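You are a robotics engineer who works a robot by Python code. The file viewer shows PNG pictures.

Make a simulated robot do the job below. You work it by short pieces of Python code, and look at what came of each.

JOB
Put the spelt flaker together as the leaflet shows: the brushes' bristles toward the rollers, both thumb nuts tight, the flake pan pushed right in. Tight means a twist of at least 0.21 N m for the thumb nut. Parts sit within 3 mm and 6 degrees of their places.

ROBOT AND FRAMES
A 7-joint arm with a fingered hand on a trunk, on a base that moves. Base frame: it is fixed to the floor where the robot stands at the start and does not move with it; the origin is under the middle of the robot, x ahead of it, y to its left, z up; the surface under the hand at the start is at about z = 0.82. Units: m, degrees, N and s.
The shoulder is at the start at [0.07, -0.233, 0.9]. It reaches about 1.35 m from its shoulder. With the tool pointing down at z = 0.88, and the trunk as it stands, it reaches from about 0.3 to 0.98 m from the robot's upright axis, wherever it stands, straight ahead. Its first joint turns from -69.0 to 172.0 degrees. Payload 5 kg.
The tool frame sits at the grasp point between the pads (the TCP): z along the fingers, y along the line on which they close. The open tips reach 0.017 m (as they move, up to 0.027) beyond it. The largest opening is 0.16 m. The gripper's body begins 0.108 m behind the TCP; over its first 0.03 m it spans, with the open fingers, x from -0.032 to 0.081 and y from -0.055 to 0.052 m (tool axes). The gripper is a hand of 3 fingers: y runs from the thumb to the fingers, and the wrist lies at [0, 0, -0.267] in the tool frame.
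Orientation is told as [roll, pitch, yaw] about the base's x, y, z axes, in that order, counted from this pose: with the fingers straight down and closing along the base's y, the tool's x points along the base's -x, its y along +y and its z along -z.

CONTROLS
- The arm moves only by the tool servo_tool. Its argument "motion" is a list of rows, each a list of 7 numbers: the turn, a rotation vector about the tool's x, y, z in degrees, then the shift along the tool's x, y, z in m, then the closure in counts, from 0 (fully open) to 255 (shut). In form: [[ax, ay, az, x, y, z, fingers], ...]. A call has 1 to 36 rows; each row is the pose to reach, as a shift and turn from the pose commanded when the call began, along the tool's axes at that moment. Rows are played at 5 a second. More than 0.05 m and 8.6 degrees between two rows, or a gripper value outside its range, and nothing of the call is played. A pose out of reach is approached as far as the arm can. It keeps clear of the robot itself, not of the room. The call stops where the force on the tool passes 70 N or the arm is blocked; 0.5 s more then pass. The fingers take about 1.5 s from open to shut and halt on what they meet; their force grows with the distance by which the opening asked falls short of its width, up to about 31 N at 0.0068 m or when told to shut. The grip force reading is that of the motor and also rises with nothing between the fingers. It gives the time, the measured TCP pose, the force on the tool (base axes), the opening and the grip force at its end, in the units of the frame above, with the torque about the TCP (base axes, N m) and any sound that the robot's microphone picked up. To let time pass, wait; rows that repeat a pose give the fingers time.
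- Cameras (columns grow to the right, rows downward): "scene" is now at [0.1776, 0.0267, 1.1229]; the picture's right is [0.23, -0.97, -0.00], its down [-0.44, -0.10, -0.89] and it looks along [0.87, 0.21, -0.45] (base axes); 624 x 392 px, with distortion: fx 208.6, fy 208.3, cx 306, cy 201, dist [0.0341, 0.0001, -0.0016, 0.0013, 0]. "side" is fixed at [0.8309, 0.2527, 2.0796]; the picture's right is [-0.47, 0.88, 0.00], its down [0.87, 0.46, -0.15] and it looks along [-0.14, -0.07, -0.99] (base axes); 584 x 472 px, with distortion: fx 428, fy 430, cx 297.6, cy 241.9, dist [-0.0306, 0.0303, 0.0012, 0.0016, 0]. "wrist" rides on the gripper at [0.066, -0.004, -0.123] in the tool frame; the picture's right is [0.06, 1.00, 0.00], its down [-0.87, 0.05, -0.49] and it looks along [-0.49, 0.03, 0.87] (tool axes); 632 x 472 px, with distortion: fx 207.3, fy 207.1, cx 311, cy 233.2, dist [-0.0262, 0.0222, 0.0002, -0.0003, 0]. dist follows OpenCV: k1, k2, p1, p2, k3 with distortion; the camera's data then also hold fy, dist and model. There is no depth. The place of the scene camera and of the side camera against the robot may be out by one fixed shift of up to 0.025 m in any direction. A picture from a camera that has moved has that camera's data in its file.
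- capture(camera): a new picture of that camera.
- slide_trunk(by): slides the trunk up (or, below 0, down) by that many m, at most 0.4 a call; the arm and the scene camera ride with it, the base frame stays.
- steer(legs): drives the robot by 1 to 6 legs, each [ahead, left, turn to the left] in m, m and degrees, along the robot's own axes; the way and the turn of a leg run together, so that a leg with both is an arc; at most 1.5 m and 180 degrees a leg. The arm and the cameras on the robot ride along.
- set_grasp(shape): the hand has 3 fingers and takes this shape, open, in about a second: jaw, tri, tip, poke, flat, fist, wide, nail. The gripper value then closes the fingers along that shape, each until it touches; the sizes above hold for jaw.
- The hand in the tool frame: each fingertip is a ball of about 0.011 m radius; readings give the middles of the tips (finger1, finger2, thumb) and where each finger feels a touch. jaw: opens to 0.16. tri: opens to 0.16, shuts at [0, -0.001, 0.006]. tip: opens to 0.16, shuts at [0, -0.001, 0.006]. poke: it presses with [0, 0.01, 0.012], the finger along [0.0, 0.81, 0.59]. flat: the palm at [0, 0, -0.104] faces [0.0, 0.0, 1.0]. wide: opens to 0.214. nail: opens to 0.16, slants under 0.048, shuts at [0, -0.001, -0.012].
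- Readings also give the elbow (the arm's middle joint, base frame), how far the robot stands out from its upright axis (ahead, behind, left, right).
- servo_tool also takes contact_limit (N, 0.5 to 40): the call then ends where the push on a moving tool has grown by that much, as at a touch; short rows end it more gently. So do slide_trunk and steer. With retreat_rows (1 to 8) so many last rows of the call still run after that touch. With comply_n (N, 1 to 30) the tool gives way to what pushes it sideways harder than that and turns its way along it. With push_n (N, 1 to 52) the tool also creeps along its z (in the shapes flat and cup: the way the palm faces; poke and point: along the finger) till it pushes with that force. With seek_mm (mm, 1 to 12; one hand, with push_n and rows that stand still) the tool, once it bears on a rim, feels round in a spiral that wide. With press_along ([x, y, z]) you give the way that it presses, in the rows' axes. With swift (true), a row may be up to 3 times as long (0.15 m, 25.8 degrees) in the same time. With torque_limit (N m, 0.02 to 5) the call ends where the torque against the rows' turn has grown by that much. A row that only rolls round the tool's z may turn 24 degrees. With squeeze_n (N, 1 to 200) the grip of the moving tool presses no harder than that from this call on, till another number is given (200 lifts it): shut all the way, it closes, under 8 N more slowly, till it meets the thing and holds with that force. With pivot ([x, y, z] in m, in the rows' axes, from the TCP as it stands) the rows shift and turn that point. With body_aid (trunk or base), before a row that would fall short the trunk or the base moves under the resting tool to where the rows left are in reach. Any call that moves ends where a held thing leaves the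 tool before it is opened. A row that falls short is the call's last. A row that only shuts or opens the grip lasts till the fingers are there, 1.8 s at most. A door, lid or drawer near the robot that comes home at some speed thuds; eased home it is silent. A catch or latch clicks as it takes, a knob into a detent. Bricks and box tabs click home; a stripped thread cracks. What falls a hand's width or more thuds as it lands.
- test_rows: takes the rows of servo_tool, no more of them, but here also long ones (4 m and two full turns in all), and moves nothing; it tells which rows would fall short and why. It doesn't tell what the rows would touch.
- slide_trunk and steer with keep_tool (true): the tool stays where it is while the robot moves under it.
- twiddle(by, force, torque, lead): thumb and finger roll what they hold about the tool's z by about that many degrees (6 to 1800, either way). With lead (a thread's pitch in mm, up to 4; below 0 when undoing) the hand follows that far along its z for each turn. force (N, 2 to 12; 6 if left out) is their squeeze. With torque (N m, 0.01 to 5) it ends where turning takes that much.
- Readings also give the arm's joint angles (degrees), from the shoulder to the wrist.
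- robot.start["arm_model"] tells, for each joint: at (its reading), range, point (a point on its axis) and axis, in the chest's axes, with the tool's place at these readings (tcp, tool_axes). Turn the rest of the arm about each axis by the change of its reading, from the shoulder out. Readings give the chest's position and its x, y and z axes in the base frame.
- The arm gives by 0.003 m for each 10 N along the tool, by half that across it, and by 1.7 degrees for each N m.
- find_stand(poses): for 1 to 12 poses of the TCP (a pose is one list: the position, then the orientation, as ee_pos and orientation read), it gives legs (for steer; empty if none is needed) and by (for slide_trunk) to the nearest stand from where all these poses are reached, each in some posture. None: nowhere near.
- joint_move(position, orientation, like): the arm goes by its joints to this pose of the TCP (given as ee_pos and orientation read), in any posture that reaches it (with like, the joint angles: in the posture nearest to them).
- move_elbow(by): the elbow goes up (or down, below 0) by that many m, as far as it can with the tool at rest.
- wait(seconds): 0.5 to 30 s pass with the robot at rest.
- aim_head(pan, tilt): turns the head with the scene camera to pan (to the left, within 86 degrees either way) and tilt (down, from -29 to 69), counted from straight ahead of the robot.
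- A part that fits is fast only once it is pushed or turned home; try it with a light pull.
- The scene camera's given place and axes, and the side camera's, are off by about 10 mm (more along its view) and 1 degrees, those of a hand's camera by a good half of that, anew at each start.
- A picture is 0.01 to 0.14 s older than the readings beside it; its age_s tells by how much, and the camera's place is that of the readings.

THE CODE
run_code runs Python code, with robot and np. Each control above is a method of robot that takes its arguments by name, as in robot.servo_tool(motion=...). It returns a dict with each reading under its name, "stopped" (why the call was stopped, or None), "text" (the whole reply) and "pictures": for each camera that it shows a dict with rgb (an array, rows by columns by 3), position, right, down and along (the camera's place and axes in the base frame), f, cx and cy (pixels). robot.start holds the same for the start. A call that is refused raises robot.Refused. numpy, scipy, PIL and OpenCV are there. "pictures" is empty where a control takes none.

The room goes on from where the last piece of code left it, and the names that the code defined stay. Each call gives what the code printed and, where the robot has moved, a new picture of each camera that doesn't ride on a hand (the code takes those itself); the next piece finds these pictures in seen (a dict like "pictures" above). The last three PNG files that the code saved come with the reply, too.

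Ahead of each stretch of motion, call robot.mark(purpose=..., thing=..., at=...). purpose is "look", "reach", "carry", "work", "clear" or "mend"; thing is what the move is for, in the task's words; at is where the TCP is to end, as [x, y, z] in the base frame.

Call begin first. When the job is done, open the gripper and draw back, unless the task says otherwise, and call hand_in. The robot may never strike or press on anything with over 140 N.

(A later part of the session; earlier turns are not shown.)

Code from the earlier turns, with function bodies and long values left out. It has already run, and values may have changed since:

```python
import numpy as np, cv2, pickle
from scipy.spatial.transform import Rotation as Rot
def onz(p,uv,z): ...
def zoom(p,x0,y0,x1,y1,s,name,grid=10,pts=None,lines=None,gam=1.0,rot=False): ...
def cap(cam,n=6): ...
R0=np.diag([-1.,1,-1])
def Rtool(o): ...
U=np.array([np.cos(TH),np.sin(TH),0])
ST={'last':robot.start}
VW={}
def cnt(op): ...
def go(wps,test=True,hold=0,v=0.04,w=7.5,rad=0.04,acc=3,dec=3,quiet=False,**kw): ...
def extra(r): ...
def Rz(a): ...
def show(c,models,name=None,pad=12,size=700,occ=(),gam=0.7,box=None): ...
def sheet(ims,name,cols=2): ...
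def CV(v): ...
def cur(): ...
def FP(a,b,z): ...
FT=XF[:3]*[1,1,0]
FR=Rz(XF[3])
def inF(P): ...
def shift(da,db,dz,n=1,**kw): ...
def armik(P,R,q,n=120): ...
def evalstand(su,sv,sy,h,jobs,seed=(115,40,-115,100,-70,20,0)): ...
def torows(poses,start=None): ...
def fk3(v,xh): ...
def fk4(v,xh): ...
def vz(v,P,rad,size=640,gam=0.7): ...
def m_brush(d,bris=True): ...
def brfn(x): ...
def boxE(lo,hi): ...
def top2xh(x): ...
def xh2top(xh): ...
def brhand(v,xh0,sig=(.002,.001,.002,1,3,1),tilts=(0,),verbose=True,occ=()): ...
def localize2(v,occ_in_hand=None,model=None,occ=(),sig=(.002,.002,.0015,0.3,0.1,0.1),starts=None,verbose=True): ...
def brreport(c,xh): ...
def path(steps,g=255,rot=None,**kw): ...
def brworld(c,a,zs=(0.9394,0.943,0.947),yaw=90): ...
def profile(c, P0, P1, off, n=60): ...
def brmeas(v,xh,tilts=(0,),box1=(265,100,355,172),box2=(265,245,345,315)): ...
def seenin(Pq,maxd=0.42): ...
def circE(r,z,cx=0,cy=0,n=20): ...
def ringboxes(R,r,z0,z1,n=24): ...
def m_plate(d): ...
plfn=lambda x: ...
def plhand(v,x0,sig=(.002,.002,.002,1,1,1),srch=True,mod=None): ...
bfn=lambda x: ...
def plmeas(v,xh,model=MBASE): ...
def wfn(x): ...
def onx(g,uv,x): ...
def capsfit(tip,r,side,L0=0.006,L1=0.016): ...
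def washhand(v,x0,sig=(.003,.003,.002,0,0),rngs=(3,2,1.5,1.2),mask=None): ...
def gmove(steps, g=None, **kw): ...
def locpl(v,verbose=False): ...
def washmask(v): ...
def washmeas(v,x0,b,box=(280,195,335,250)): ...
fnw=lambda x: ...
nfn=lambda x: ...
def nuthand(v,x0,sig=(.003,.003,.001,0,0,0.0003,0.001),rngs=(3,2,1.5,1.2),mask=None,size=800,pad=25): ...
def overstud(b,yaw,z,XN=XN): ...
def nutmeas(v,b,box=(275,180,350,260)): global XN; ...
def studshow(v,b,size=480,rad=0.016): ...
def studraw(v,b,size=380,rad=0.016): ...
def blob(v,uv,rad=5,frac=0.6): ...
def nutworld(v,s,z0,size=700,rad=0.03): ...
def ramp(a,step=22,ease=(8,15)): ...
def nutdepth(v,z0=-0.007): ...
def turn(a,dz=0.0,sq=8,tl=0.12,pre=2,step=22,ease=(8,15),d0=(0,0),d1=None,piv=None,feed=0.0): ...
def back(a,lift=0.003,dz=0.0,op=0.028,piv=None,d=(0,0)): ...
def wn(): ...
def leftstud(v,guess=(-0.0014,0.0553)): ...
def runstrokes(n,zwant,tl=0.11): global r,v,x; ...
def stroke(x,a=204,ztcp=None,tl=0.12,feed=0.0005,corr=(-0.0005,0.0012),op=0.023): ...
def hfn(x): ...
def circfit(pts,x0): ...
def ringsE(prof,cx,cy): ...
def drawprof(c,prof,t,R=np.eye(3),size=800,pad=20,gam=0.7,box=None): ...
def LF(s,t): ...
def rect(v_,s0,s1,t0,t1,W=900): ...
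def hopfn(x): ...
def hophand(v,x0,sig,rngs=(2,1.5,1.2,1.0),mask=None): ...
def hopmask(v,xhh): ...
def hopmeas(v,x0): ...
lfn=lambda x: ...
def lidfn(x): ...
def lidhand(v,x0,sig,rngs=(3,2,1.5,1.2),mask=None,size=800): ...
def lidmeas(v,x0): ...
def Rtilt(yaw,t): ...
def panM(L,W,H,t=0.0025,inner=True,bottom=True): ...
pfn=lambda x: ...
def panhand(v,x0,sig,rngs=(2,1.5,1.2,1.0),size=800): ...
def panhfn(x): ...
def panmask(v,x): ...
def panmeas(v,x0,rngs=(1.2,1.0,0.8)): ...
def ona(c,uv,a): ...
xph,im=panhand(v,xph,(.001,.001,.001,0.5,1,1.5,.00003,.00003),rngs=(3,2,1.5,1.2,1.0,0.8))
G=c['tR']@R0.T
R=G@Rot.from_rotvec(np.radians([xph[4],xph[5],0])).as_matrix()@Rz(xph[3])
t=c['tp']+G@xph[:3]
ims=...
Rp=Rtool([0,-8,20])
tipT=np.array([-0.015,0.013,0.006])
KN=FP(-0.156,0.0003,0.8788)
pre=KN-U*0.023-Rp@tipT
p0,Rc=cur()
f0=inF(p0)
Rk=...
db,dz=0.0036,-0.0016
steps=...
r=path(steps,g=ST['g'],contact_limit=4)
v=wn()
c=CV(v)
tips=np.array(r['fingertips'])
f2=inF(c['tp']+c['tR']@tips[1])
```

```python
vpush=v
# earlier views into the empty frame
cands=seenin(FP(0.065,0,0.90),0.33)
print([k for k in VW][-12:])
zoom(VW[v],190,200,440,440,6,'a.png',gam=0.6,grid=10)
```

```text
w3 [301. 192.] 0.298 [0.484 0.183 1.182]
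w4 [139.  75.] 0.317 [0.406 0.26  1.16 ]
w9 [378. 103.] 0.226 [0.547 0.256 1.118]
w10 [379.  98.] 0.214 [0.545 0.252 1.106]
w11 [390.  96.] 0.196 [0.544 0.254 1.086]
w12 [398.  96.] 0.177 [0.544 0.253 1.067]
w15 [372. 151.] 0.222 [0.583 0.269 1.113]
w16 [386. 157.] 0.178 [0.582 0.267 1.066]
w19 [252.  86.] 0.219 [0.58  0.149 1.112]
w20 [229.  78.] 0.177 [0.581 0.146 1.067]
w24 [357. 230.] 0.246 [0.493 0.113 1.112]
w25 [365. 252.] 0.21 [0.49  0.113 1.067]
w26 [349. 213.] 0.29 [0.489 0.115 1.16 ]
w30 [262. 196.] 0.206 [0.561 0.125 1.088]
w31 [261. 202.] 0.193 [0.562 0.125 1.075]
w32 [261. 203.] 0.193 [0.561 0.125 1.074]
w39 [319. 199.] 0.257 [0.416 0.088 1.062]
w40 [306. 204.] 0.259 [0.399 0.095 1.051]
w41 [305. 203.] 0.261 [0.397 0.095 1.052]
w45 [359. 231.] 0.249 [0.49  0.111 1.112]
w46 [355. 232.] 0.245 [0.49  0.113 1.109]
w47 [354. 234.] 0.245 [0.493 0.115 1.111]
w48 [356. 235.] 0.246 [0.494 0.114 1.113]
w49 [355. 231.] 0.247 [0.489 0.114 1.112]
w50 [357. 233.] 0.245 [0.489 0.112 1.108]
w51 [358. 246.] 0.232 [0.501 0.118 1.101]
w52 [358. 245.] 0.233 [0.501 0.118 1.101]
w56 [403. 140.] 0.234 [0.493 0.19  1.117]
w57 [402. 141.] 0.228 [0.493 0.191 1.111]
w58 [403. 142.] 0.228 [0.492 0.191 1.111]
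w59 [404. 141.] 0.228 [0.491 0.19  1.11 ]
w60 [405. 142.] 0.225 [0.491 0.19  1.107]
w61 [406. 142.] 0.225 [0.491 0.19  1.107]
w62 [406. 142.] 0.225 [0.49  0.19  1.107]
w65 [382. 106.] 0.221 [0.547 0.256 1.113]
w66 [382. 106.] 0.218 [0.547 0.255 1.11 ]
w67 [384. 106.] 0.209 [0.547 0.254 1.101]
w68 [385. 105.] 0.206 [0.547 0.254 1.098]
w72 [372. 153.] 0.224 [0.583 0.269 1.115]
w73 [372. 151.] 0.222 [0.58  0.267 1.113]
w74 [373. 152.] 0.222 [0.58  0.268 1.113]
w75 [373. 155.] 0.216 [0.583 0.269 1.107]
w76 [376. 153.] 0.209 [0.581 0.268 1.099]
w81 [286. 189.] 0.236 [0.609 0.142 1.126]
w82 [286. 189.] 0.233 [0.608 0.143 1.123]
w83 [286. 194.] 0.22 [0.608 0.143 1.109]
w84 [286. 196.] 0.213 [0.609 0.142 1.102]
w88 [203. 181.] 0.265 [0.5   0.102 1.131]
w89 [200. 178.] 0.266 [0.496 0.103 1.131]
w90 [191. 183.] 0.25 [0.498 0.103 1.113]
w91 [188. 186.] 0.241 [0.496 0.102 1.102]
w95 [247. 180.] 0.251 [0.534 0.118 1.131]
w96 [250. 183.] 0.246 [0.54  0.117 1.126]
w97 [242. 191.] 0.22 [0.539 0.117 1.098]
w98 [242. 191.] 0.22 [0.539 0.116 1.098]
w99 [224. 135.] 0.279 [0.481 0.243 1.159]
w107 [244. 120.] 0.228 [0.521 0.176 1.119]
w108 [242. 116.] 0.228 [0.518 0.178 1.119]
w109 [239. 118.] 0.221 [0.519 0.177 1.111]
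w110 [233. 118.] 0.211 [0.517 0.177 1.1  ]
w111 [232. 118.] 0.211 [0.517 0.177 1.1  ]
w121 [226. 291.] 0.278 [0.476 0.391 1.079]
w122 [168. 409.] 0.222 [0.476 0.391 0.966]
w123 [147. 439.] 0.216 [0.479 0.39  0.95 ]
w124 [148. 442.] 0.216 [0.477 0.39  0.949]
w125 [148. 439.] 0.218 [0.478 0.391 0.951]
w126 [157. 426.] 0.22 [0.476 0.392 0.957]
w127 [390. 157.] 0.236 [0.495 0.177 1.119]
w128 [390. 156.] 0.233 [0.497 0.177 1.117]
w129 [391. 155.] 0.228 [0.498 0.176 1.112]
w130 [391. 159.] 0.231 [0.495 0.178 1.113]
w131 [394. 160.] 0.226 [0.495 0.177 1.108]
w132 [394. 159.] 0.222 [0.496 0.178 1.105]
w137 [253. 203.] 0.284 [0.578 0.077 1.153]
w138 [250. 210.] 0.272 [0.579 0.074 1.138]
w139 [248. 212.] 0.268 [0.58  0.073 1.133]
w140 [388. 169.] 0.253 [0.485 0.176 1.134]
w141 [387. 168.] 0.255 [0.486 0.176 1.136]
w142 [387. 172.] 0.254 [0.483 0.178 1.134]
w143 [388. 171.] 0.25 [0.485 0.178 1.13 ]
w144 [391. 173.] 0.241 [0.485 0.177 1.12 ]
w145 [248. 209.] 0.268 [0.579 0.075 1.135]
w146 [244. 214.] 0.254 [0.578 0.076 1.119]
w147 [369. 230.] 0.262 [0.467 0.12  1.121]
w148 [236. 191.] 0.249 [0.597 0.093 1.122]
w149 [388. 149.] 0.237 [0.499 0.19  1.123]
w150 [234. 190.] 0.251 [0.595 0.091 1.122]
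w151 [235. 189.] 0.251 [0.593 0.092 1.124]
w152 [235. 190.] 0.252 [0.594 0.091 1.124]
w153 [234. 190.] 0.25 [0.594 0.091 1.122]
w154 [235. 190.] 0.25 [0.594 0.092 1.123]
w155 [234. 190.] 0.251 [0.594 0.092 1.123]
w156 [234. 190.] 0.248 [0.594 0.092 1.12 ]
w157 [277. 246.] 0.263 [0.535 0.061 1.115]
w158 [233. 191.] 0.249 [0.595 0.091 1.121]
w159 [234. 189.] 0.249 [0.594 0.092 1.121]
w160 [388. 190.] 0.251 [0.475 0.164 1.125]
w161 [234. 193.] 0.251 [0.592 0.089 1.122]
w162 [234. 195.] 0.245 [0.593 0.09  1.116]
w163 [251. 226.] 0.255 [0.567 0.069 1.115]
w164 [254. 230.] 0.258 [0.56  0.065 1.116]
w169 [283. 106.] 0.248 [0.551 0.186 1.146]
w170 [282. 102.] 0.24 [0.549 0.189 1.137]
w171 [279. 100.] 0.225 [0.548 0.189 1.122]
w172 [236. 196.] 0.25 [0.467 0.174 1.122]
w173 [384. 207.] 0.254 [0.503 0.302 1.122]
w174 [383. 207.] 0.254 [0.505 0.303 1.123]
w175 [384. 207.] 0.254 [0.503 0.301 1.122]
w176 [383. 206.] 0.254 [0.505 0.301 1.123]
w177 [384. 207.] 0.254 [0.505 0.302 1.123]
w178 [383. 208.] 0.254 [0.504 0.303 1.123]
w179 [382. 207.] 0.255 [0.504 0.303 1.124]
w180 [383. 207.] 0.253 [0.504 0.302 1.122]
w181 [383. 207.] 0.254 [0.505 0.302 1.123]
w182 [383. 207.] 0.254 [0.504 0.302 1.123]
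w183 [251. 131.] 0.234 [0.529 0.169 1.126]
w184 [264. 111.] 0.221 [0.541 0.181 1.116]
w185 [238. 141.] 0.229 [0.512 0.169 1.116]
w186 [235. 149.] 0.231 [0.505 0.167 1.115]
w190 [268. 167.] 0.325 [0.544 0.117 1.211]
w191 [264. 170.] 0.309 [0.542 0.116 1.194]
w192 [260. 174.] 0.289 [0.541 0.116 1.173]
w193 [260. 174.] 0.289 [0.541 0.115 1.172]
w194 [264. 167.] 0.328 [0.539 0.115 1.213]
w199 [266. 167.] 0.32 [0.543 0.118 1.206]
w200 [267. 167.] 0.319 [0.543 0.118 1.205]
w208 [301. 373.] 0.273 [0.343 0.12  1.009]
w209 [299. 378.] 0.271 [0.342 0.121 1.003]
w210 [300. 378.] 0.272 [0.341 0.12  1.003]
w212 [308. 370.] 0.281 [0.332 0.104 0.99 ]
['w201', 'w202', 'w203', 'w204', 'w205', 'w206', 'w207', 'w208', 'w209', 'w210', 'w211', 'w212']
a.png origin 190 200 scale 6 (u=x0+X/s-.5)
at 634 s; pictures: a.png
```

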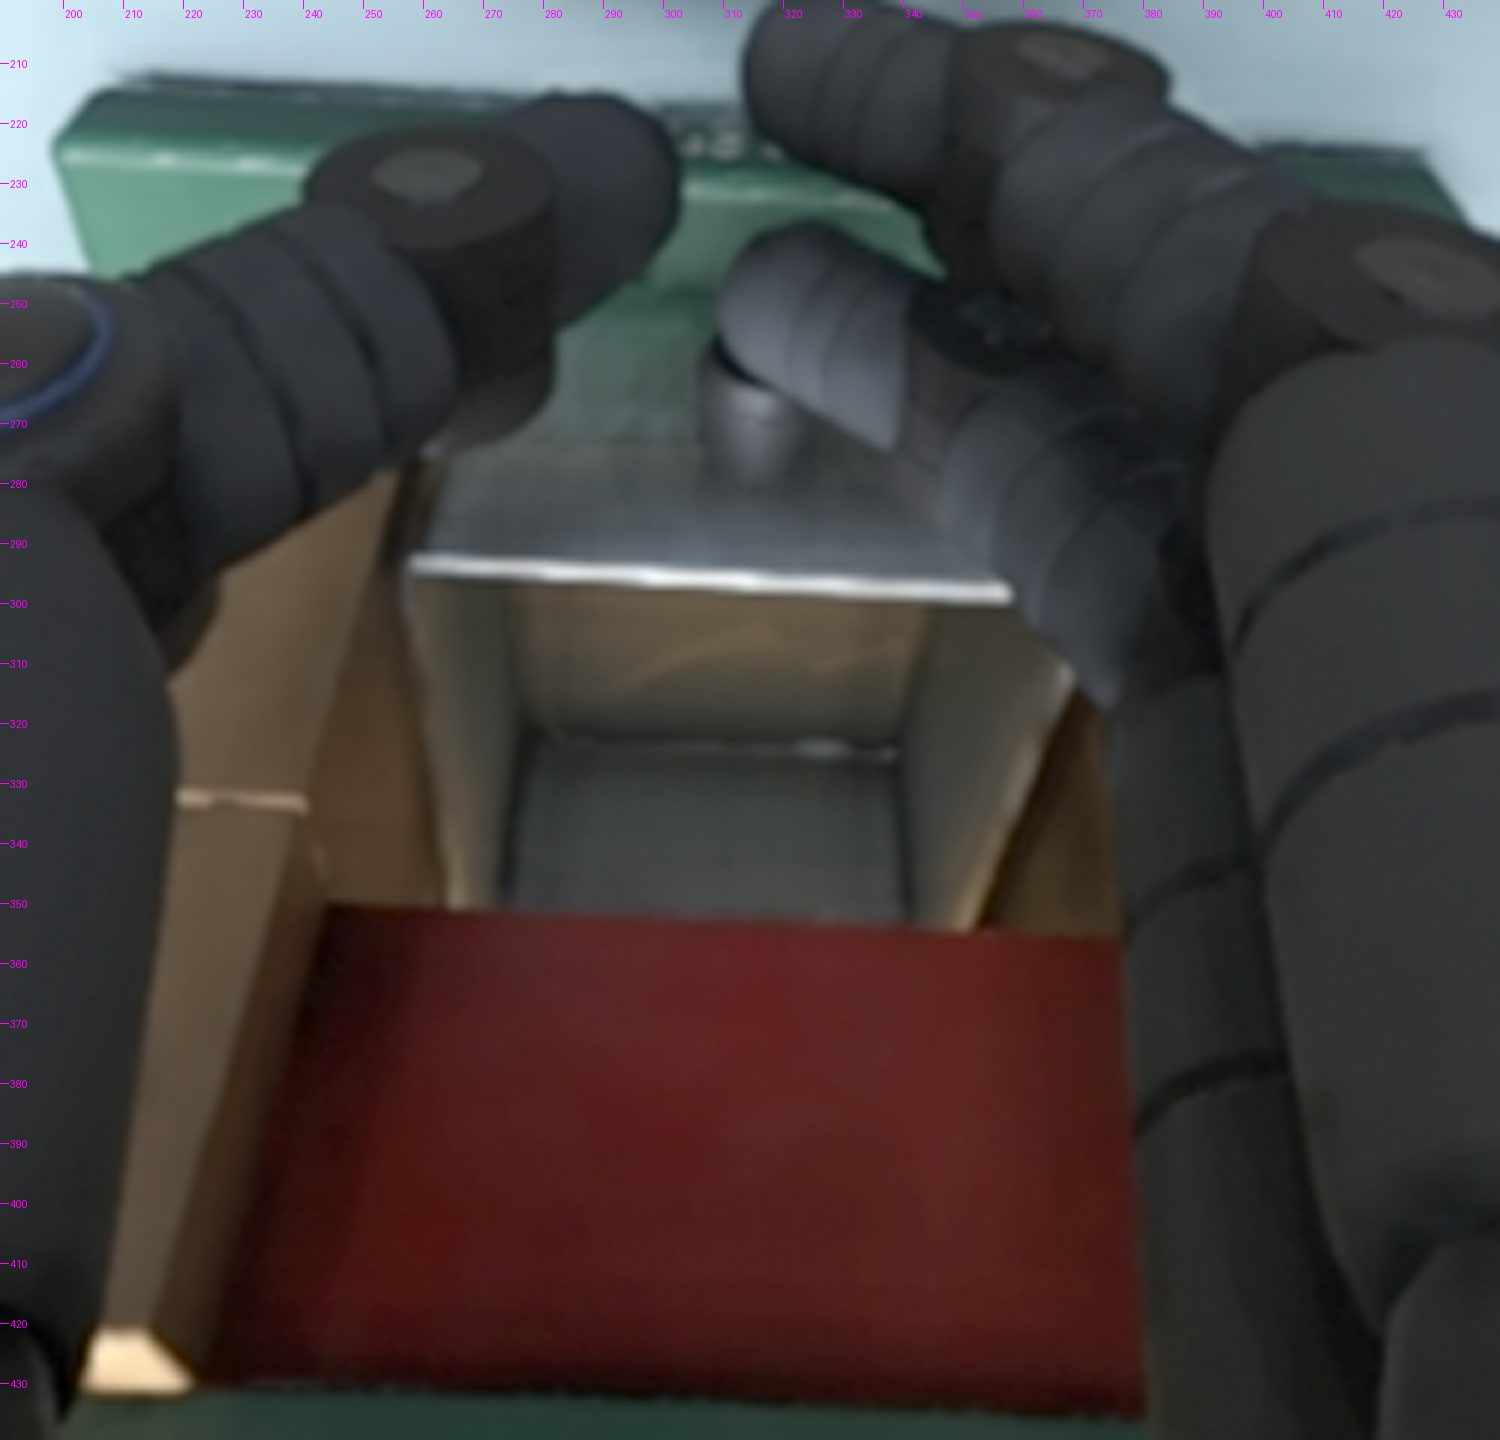

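```python
c=CV(vpush)
def onzF(c,uv,z): return inF(np.ravel(onz(c,uv,z)))
print('step on a=-.075',ona(c,(240.3,333.3),-0.075),'post top',ona(c,(213.5,421.5),-0.075),'base edge',onzF(c,(215,225.8),0.8415))
print('pan rim mid',onzF(c,(262,293.4),0.8965),onzF(c,(355,298.4),0.8965))
print('pan inner floor/back',onzF(c,(277,322),0.8447),onzF(c,(338,325),0.8447))
c2=CV('w207'); print('empty frame: floor/back line',onzF(c2,(271,361),0.842),onzF(c2,(330,362.5),0.842))
print('empty frame ref: step',ona(c2,(246.5,379),-0.075),'base',onzF(c2,(225,290.3),0.8415))
def backshow(v_):
    c_=CV(v_); E=np.array([[[a,-0.047,z],[a,0.047,z]] for a,z in ((0.065,0.842),(0.065,0.93),(0.075,0.93))]); return show(c_,[(E,np.array([[[0,0,0],[1e-4,1e-4,1e-4]]]),FT,FR)],size=800,pad=25,gam=0.6)
sheet([backshow(v_) for v_ in ['w3','w26','w24','w9']],'a.png',2)
```

```text
step on a=-.075 [-0.075  -0.0473  0.9295] post top [-0.075  -0.0477  0.9692] base edge [-0.0884 -0.0932  0.8415]
pan rim mid [-0.0697 -0.0414  0.8965] [-0.0695  0.0283  0.8965]
pan inner floor/back [ 0.0648 -0.0435  0.8447] [0.0648 0.0387 0.8447]
empty frame: floor/back line [ 0.0693 -0.0474  0.842 ] [0.0674 0.0472 0.842 ]
empty frame ref: step [-0.075  -0.0464  0.9299] base [-0.0874 -0.0949  0.8415]
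at 634 s; pictures: a.png
```

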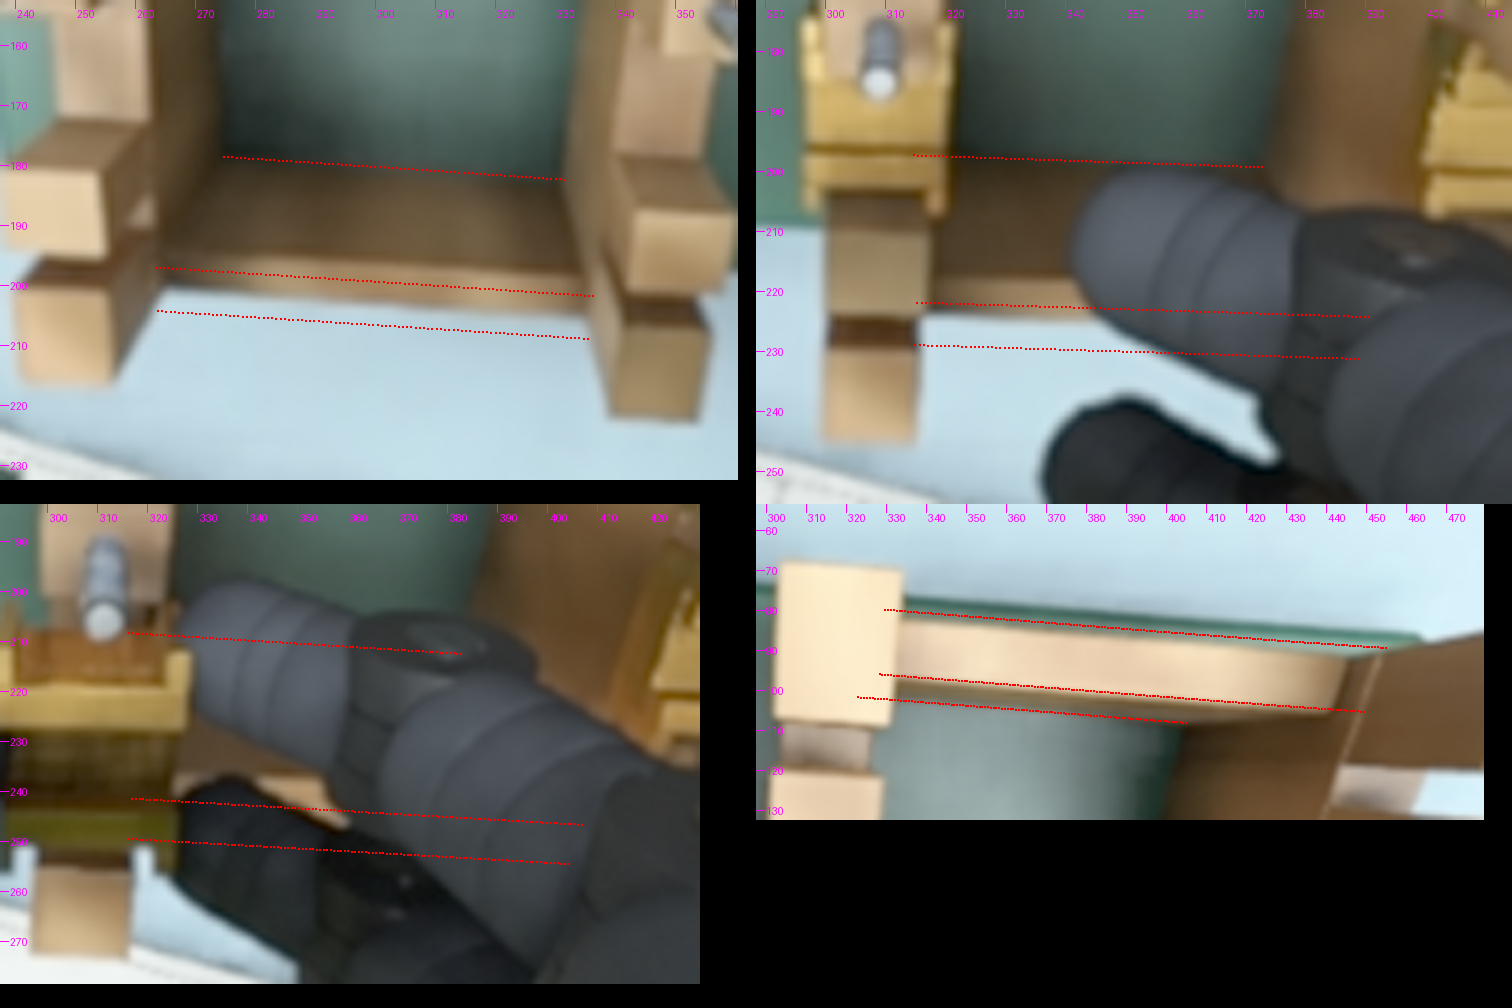

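```python
r=path([(a,0,0) for a in np.arange(0.0007,0.0057,0.0007)],g=ST['g'],contact_limit=4.5); extra(r); print([l for l in r['text'].split('\n') if 'sound' in l or 'click' in l or 'thud' in l])
v=wn(); c=CV(v); tips=np.array(r['fingertips']); f2=inF(c['tp']+c['tR']@tips[1]); print('finger2 in frame',f2,'tcp',inF(c['tp']))
def rowpeak(v_,u0,u1,v0,v1):
    im=VW[v_]['rgb'].astype(float).mean(2); out=[]
    for u in range(u0,u1):
        col=im[v0:v1,u]; w=np.clip(col-(col.max()+np.median(col))/2,0,None); out.append((w*np.arange(v0,v1)).sum()/w.sum())
    return np.array([(u0+u1-1)/2,np.mean(out)])
for v_ in (vpush,v):
    c_=CV(v_); a=rowpeak(v_,270,300,286,304); s=rowpeak(v_,224,236,326,344); b=rowpeak(v_,205,222,219,232)
    print(v_,np.round(a,2),np.round(s,2),np.round(b,2),'rim a %.4f'%onzF(c_,a,0.8965)[0],'step a %.4f'%onzF(c_,s,0.9297)[0],'base a %.4f'%onzF(c_,b,0.8415)[0])
zoom(VW[v],190,200,440,440,4,'a.png',gam=0.6,grid=10)
```

```text
t 635.2 pos [0.4125, 0.1337, 0.8813] ori [0.1, -7.9, 20.0] F [-3.1, -2.7, 0.8] M [0.01, 0.01, 0.02] open 0.0044 grip 0.0 stop: stopped in row 5: the force on the tool changed by as much as was asked; the commanded pose now lies on the row's line, as far along as the tool got
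   F in frame [-3.8364 -1.4771  0.8   ] M [0.0128 0.006  0.02  ]
    fingertips: [[0.0155, 0.0138, 0.0062], [-0.015, 0.0125, 0.0059], [-0.0004, -0.014, 0.0047]]
    touch: [-, [-0.0233, 0.0133, 0.0068], -]
    joint angles: [103.6, 31.8, -112.1, 119.0, -69.8, -4.9, 76.1]
    joints allow a turn about the tool's z of: [100.0, -250.0]
    stopped in row 5: the force on the tool changed by as much as was asked; the commanded pose now lies on the row's line, as far along as the tool got
[]
finger2 in frame [-0.0997  0.0025  0.8771] tcp [-0.1154 -0.01    0.8808]
w212 [284.5  294.68] [229.5  332.46] [213.   226.41] rim a -0.0696 step a -0.0758 base a -0.0876
w213 [284.5  294.92] [229.5 333.1] [213.   226.52] rim a -0.0696 step a -0.0757 base a -0.0876
a.png origin 190 200 scale 4 (u=x0+X/s-.5)
at 635 s; pictures: scene, side, a.png
```

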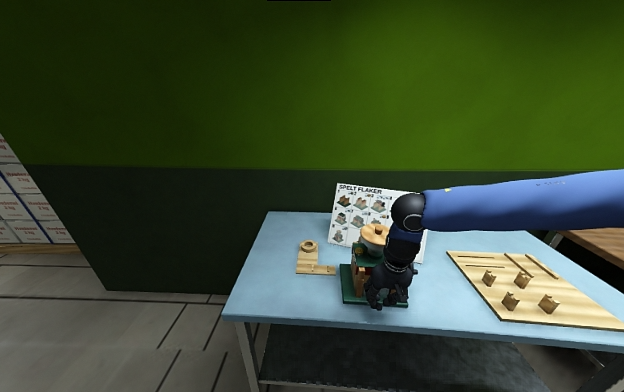

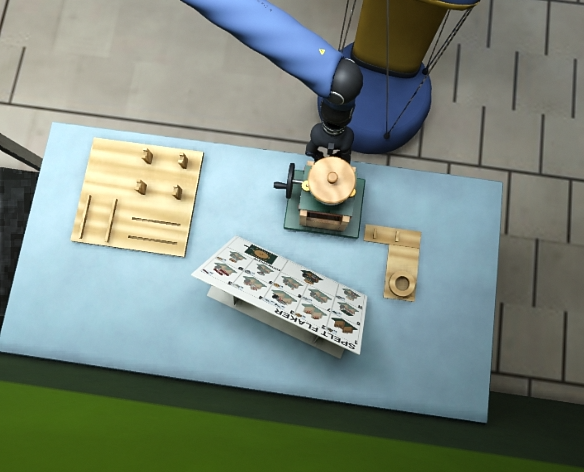

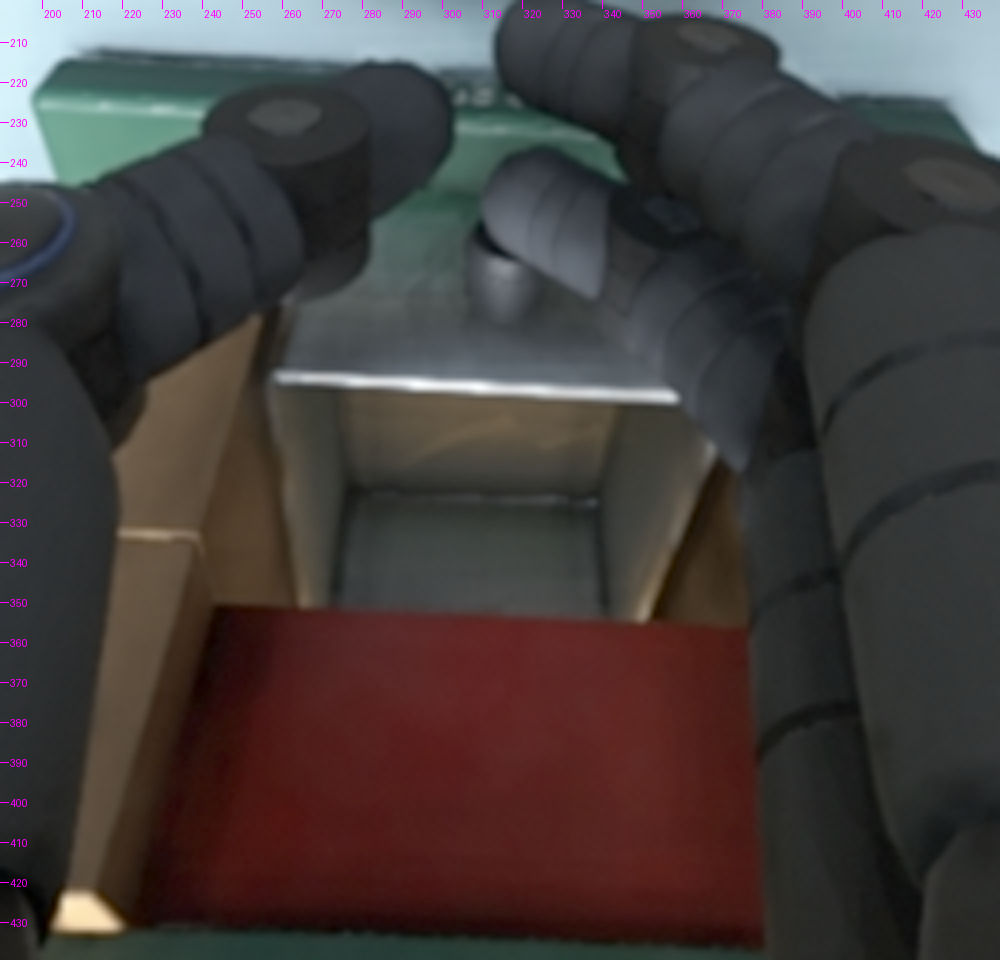

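```python
c=CV(v)
im=zoom(VW[v],235,275,385,365,12,'a.png',gam=0.55,grid=5)
def pshow(c_,b,yaw=0,a=-0.003):
    E,B=panM(0.1336,0.0896,0.054,0.0025,bottom=False); E=np.concatenate([E,np.array([[[-0.075+0.003,s*0.047-b,0.842-0.8965],[-0.075+0.003,s*0.047-b,0.93-0.8965]] for s in (-1,1)])])
    return show(c_,[(E,B[-1:],FP(a,b,0.8965),FR@Rz(yaw))],size=900,box=(235,265,385,365),gam=0.55)
sheet([pshow(c,-0.001),pshow(c,-0.0025)],'b.png',2)
```

```text
a.png origin 235 275 scale 12 (u=x0+X/s-.5)
at 635 s; pictures: a.png, b.png
```

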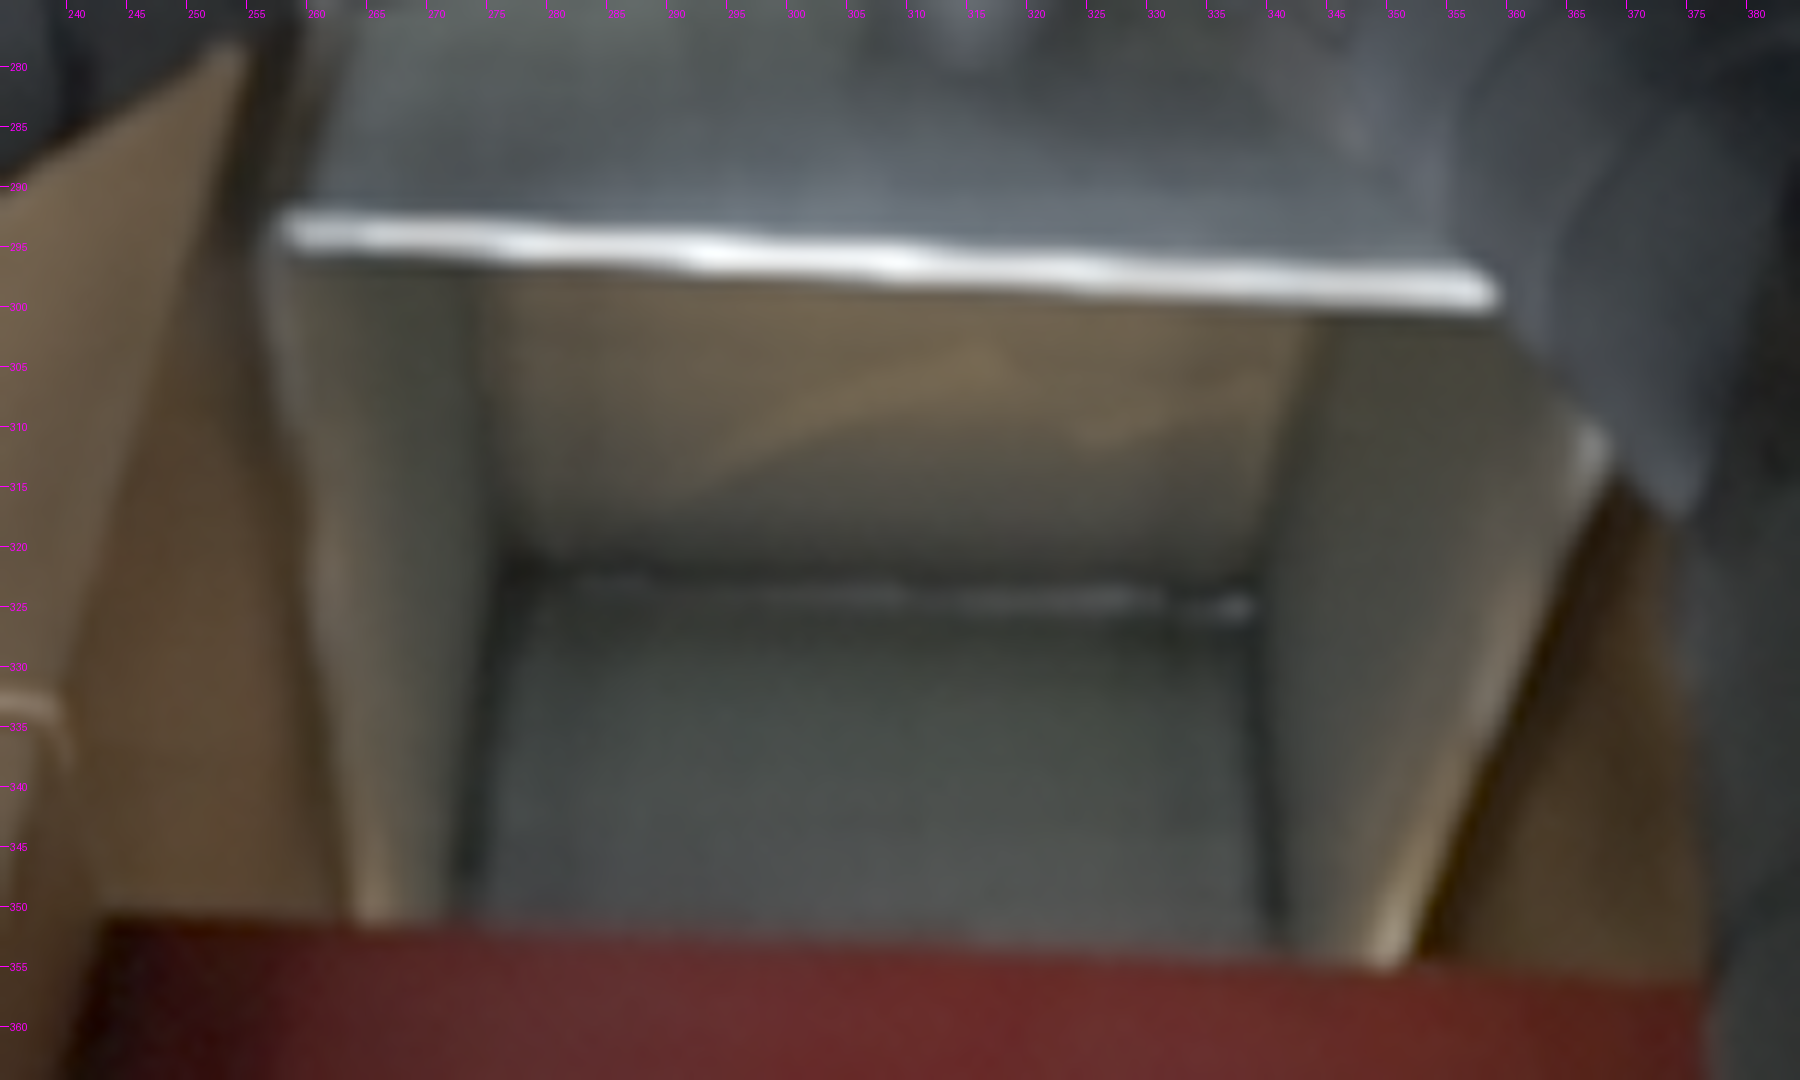

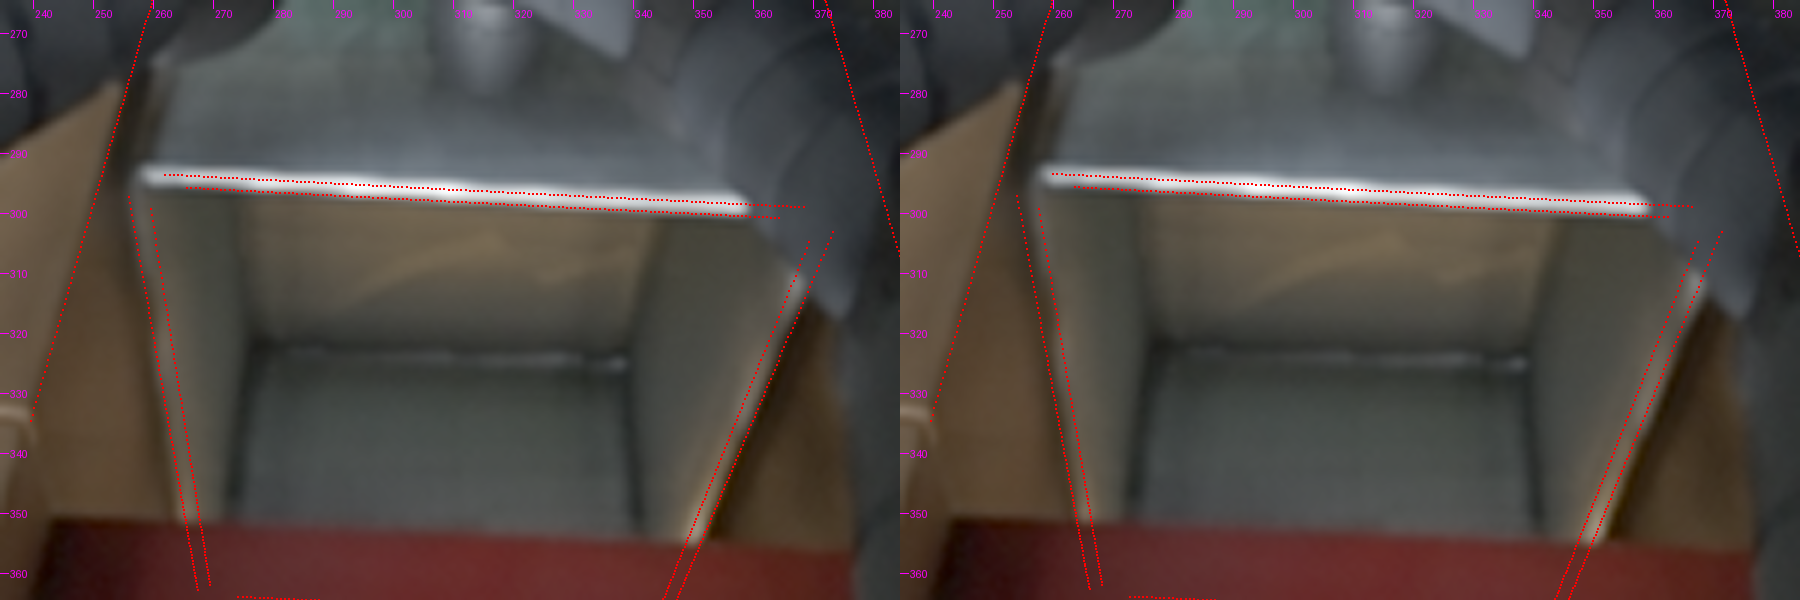

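```python
p0,Rc=cur(); f0=inF(p0)
end=FP(-0.24,-0.16,1.0)
robot.mark(purpose='clear',thing='flake pan',at=[float(q) for q in end])
r=go([(FP(-0.165,f0[1],f0[2]+0.002),Rc,cnt(0.008)),(FP(-0.215,-0.05,0.93),Rtool([0,-8,28]),cnt(0.08)),(end,Rtool([0,-8,50]),0)],v=0.035,rad=0.03,hold=2)
if r is not None:
    extra(r); v=wn(); ps=cap('scene',12); pd=cap('side',12)
    sheet([zoom(VW[v],130,230,500,472,3,None,grid=50,gam=0.7),zoom(ps,330,210,430,315,7,None,gam=0.7)],'a.png',2)
    zoom(pd,265,140,385,250,7,'b.png',gam=0.8)
```

```text
t 638.3 pos [0.3448, -0.0485, 1.0023] ori [-0.4, -8.0, 50.2] F [0.4, -0.5, 0.1] M [-0.02, 0.0, 0.0] open 0.1602 grip 0.1 stop: None
    mean force: [-0.17, -0.24, 0.3]
    fingertips: [[0.015, 0.0899, 0.0068], [-0.0151, 0.0897, 0.0064], [-0.0003, -0.0906, 0.0062]]
    joint angles: [120.6, 55.7, -115.0, 135.3, -72.8, 6.8, 38.8]
    joints allow a turn about the tool's z of: [130.0, -210.0]
    mean force: [-0.17, -0.24, 0.3]
    fingertips: [[0.015, 0.0899, 0.0068], [-0.0151, 0.0897, 0.0064], [-0.0003, -0.0906, 0.0062]]
    joint angles: [120.6, 55.7, -115.0, 135.3, -72.8, 6.8, 38.8]
    joints allow a turn about the tool's z of: [130.0, -210.0]
None origin 130 230 scale 3 (u=x0+X/s-.5)
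None origin 330 210 scale 7 (u=x0+X/s-.5)
b.png origin 265 140 scale 7 (u=x0+X/s-.5)
at 638 s; pictures: scene, side, b.png
```

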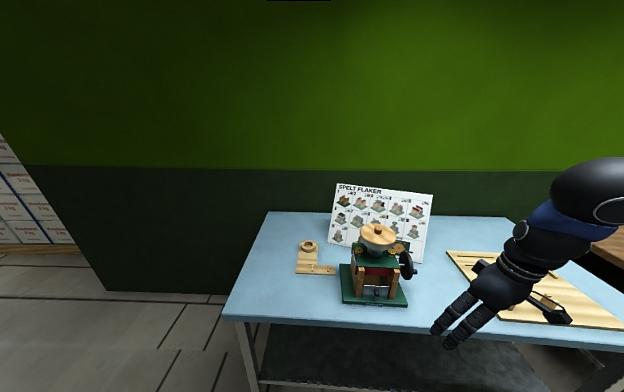

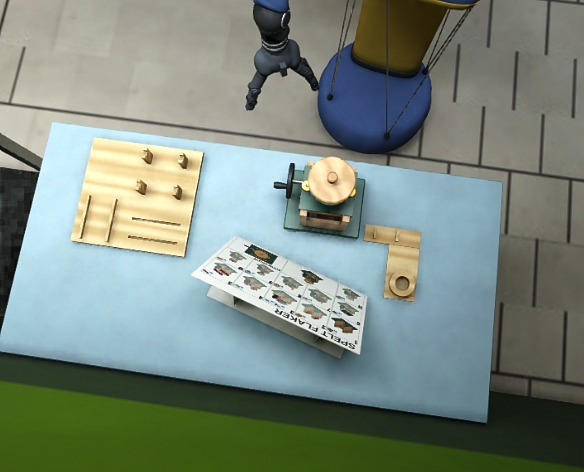

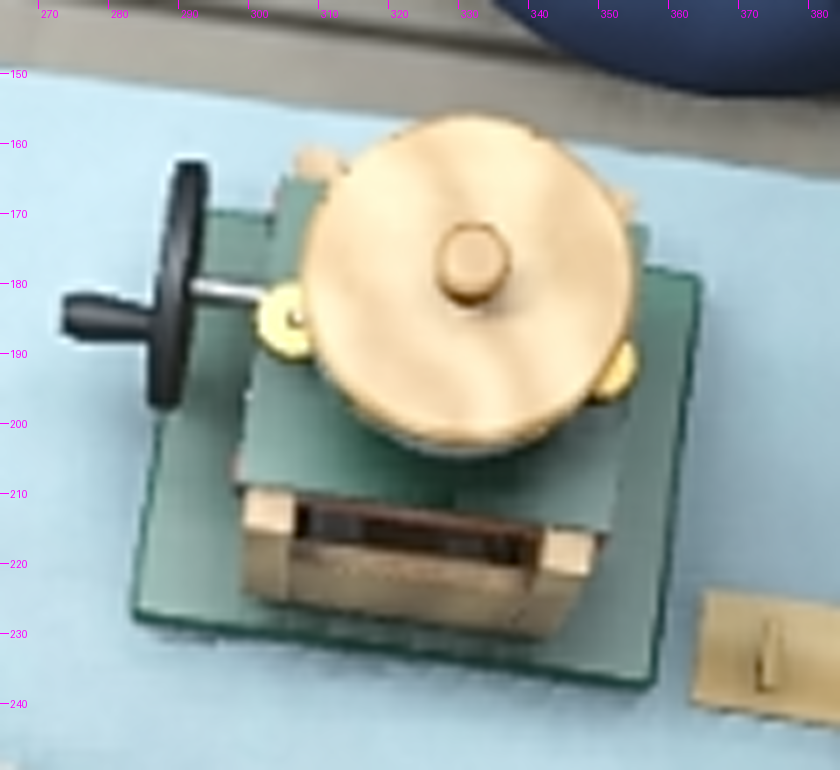

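```python
from PIL import Image
import numpy as np
r1 = robot.capture(camera="scene")
r2 = robot.capture(camera="side")
r3 = robot.capture(camera="wrist")
def sv(r, cam, name, s=2):
    im = Image.fromarray(np.asarray(r["pictures"][cam]["rgb"]).astype(np.uint8))
    im = im.resize((im.width*s, im.height*s), Image.LANCZOS)
    im.save(name)
sv(r1,"scene","f1.png"); sv(r2,"side","f2.png"); sv(r3,"wrist","f3.png")
print(r3["text"][:800])
```

```text
taken
at 638 s; pictures: f1.png, f2.png, f3.png
```

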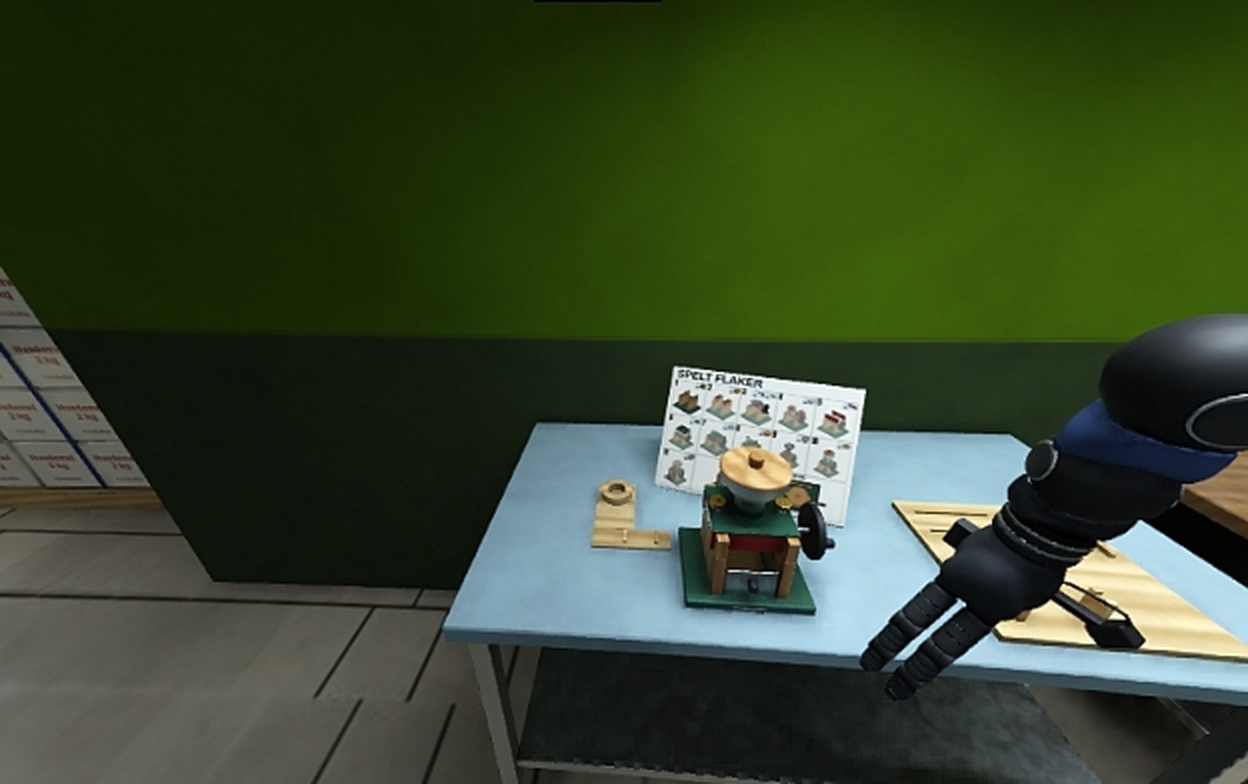

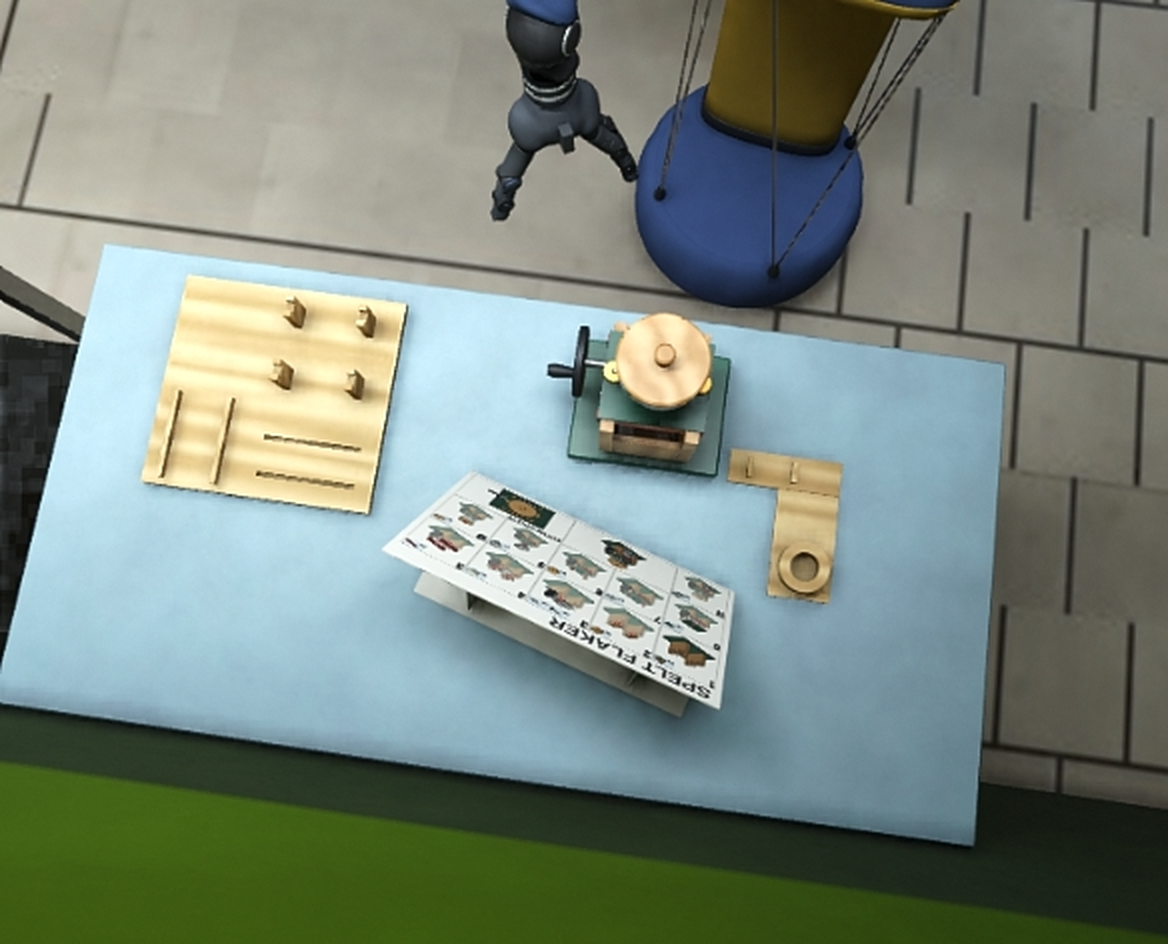

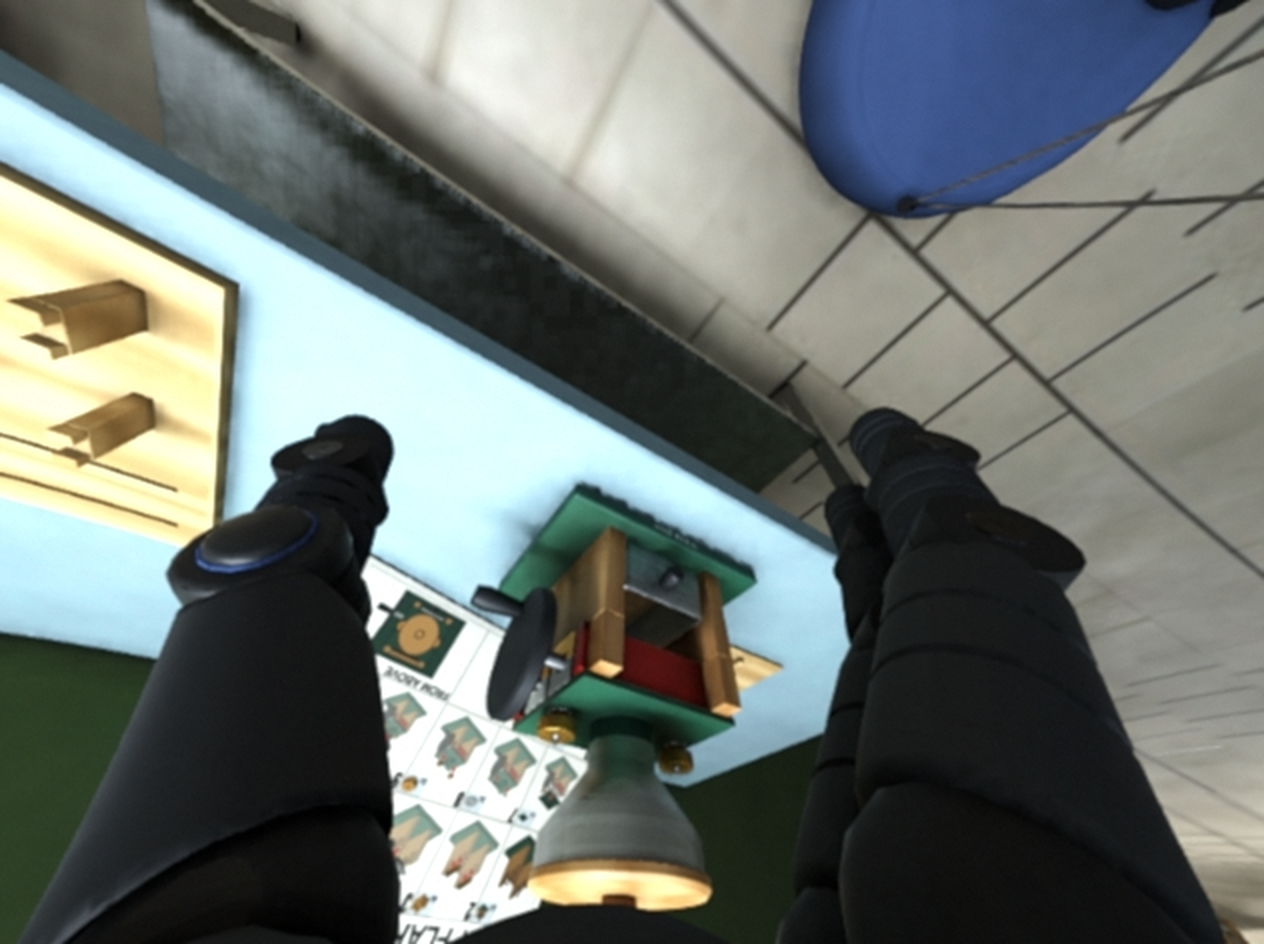

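Request:
hand_in()

```text
Handed in.
```

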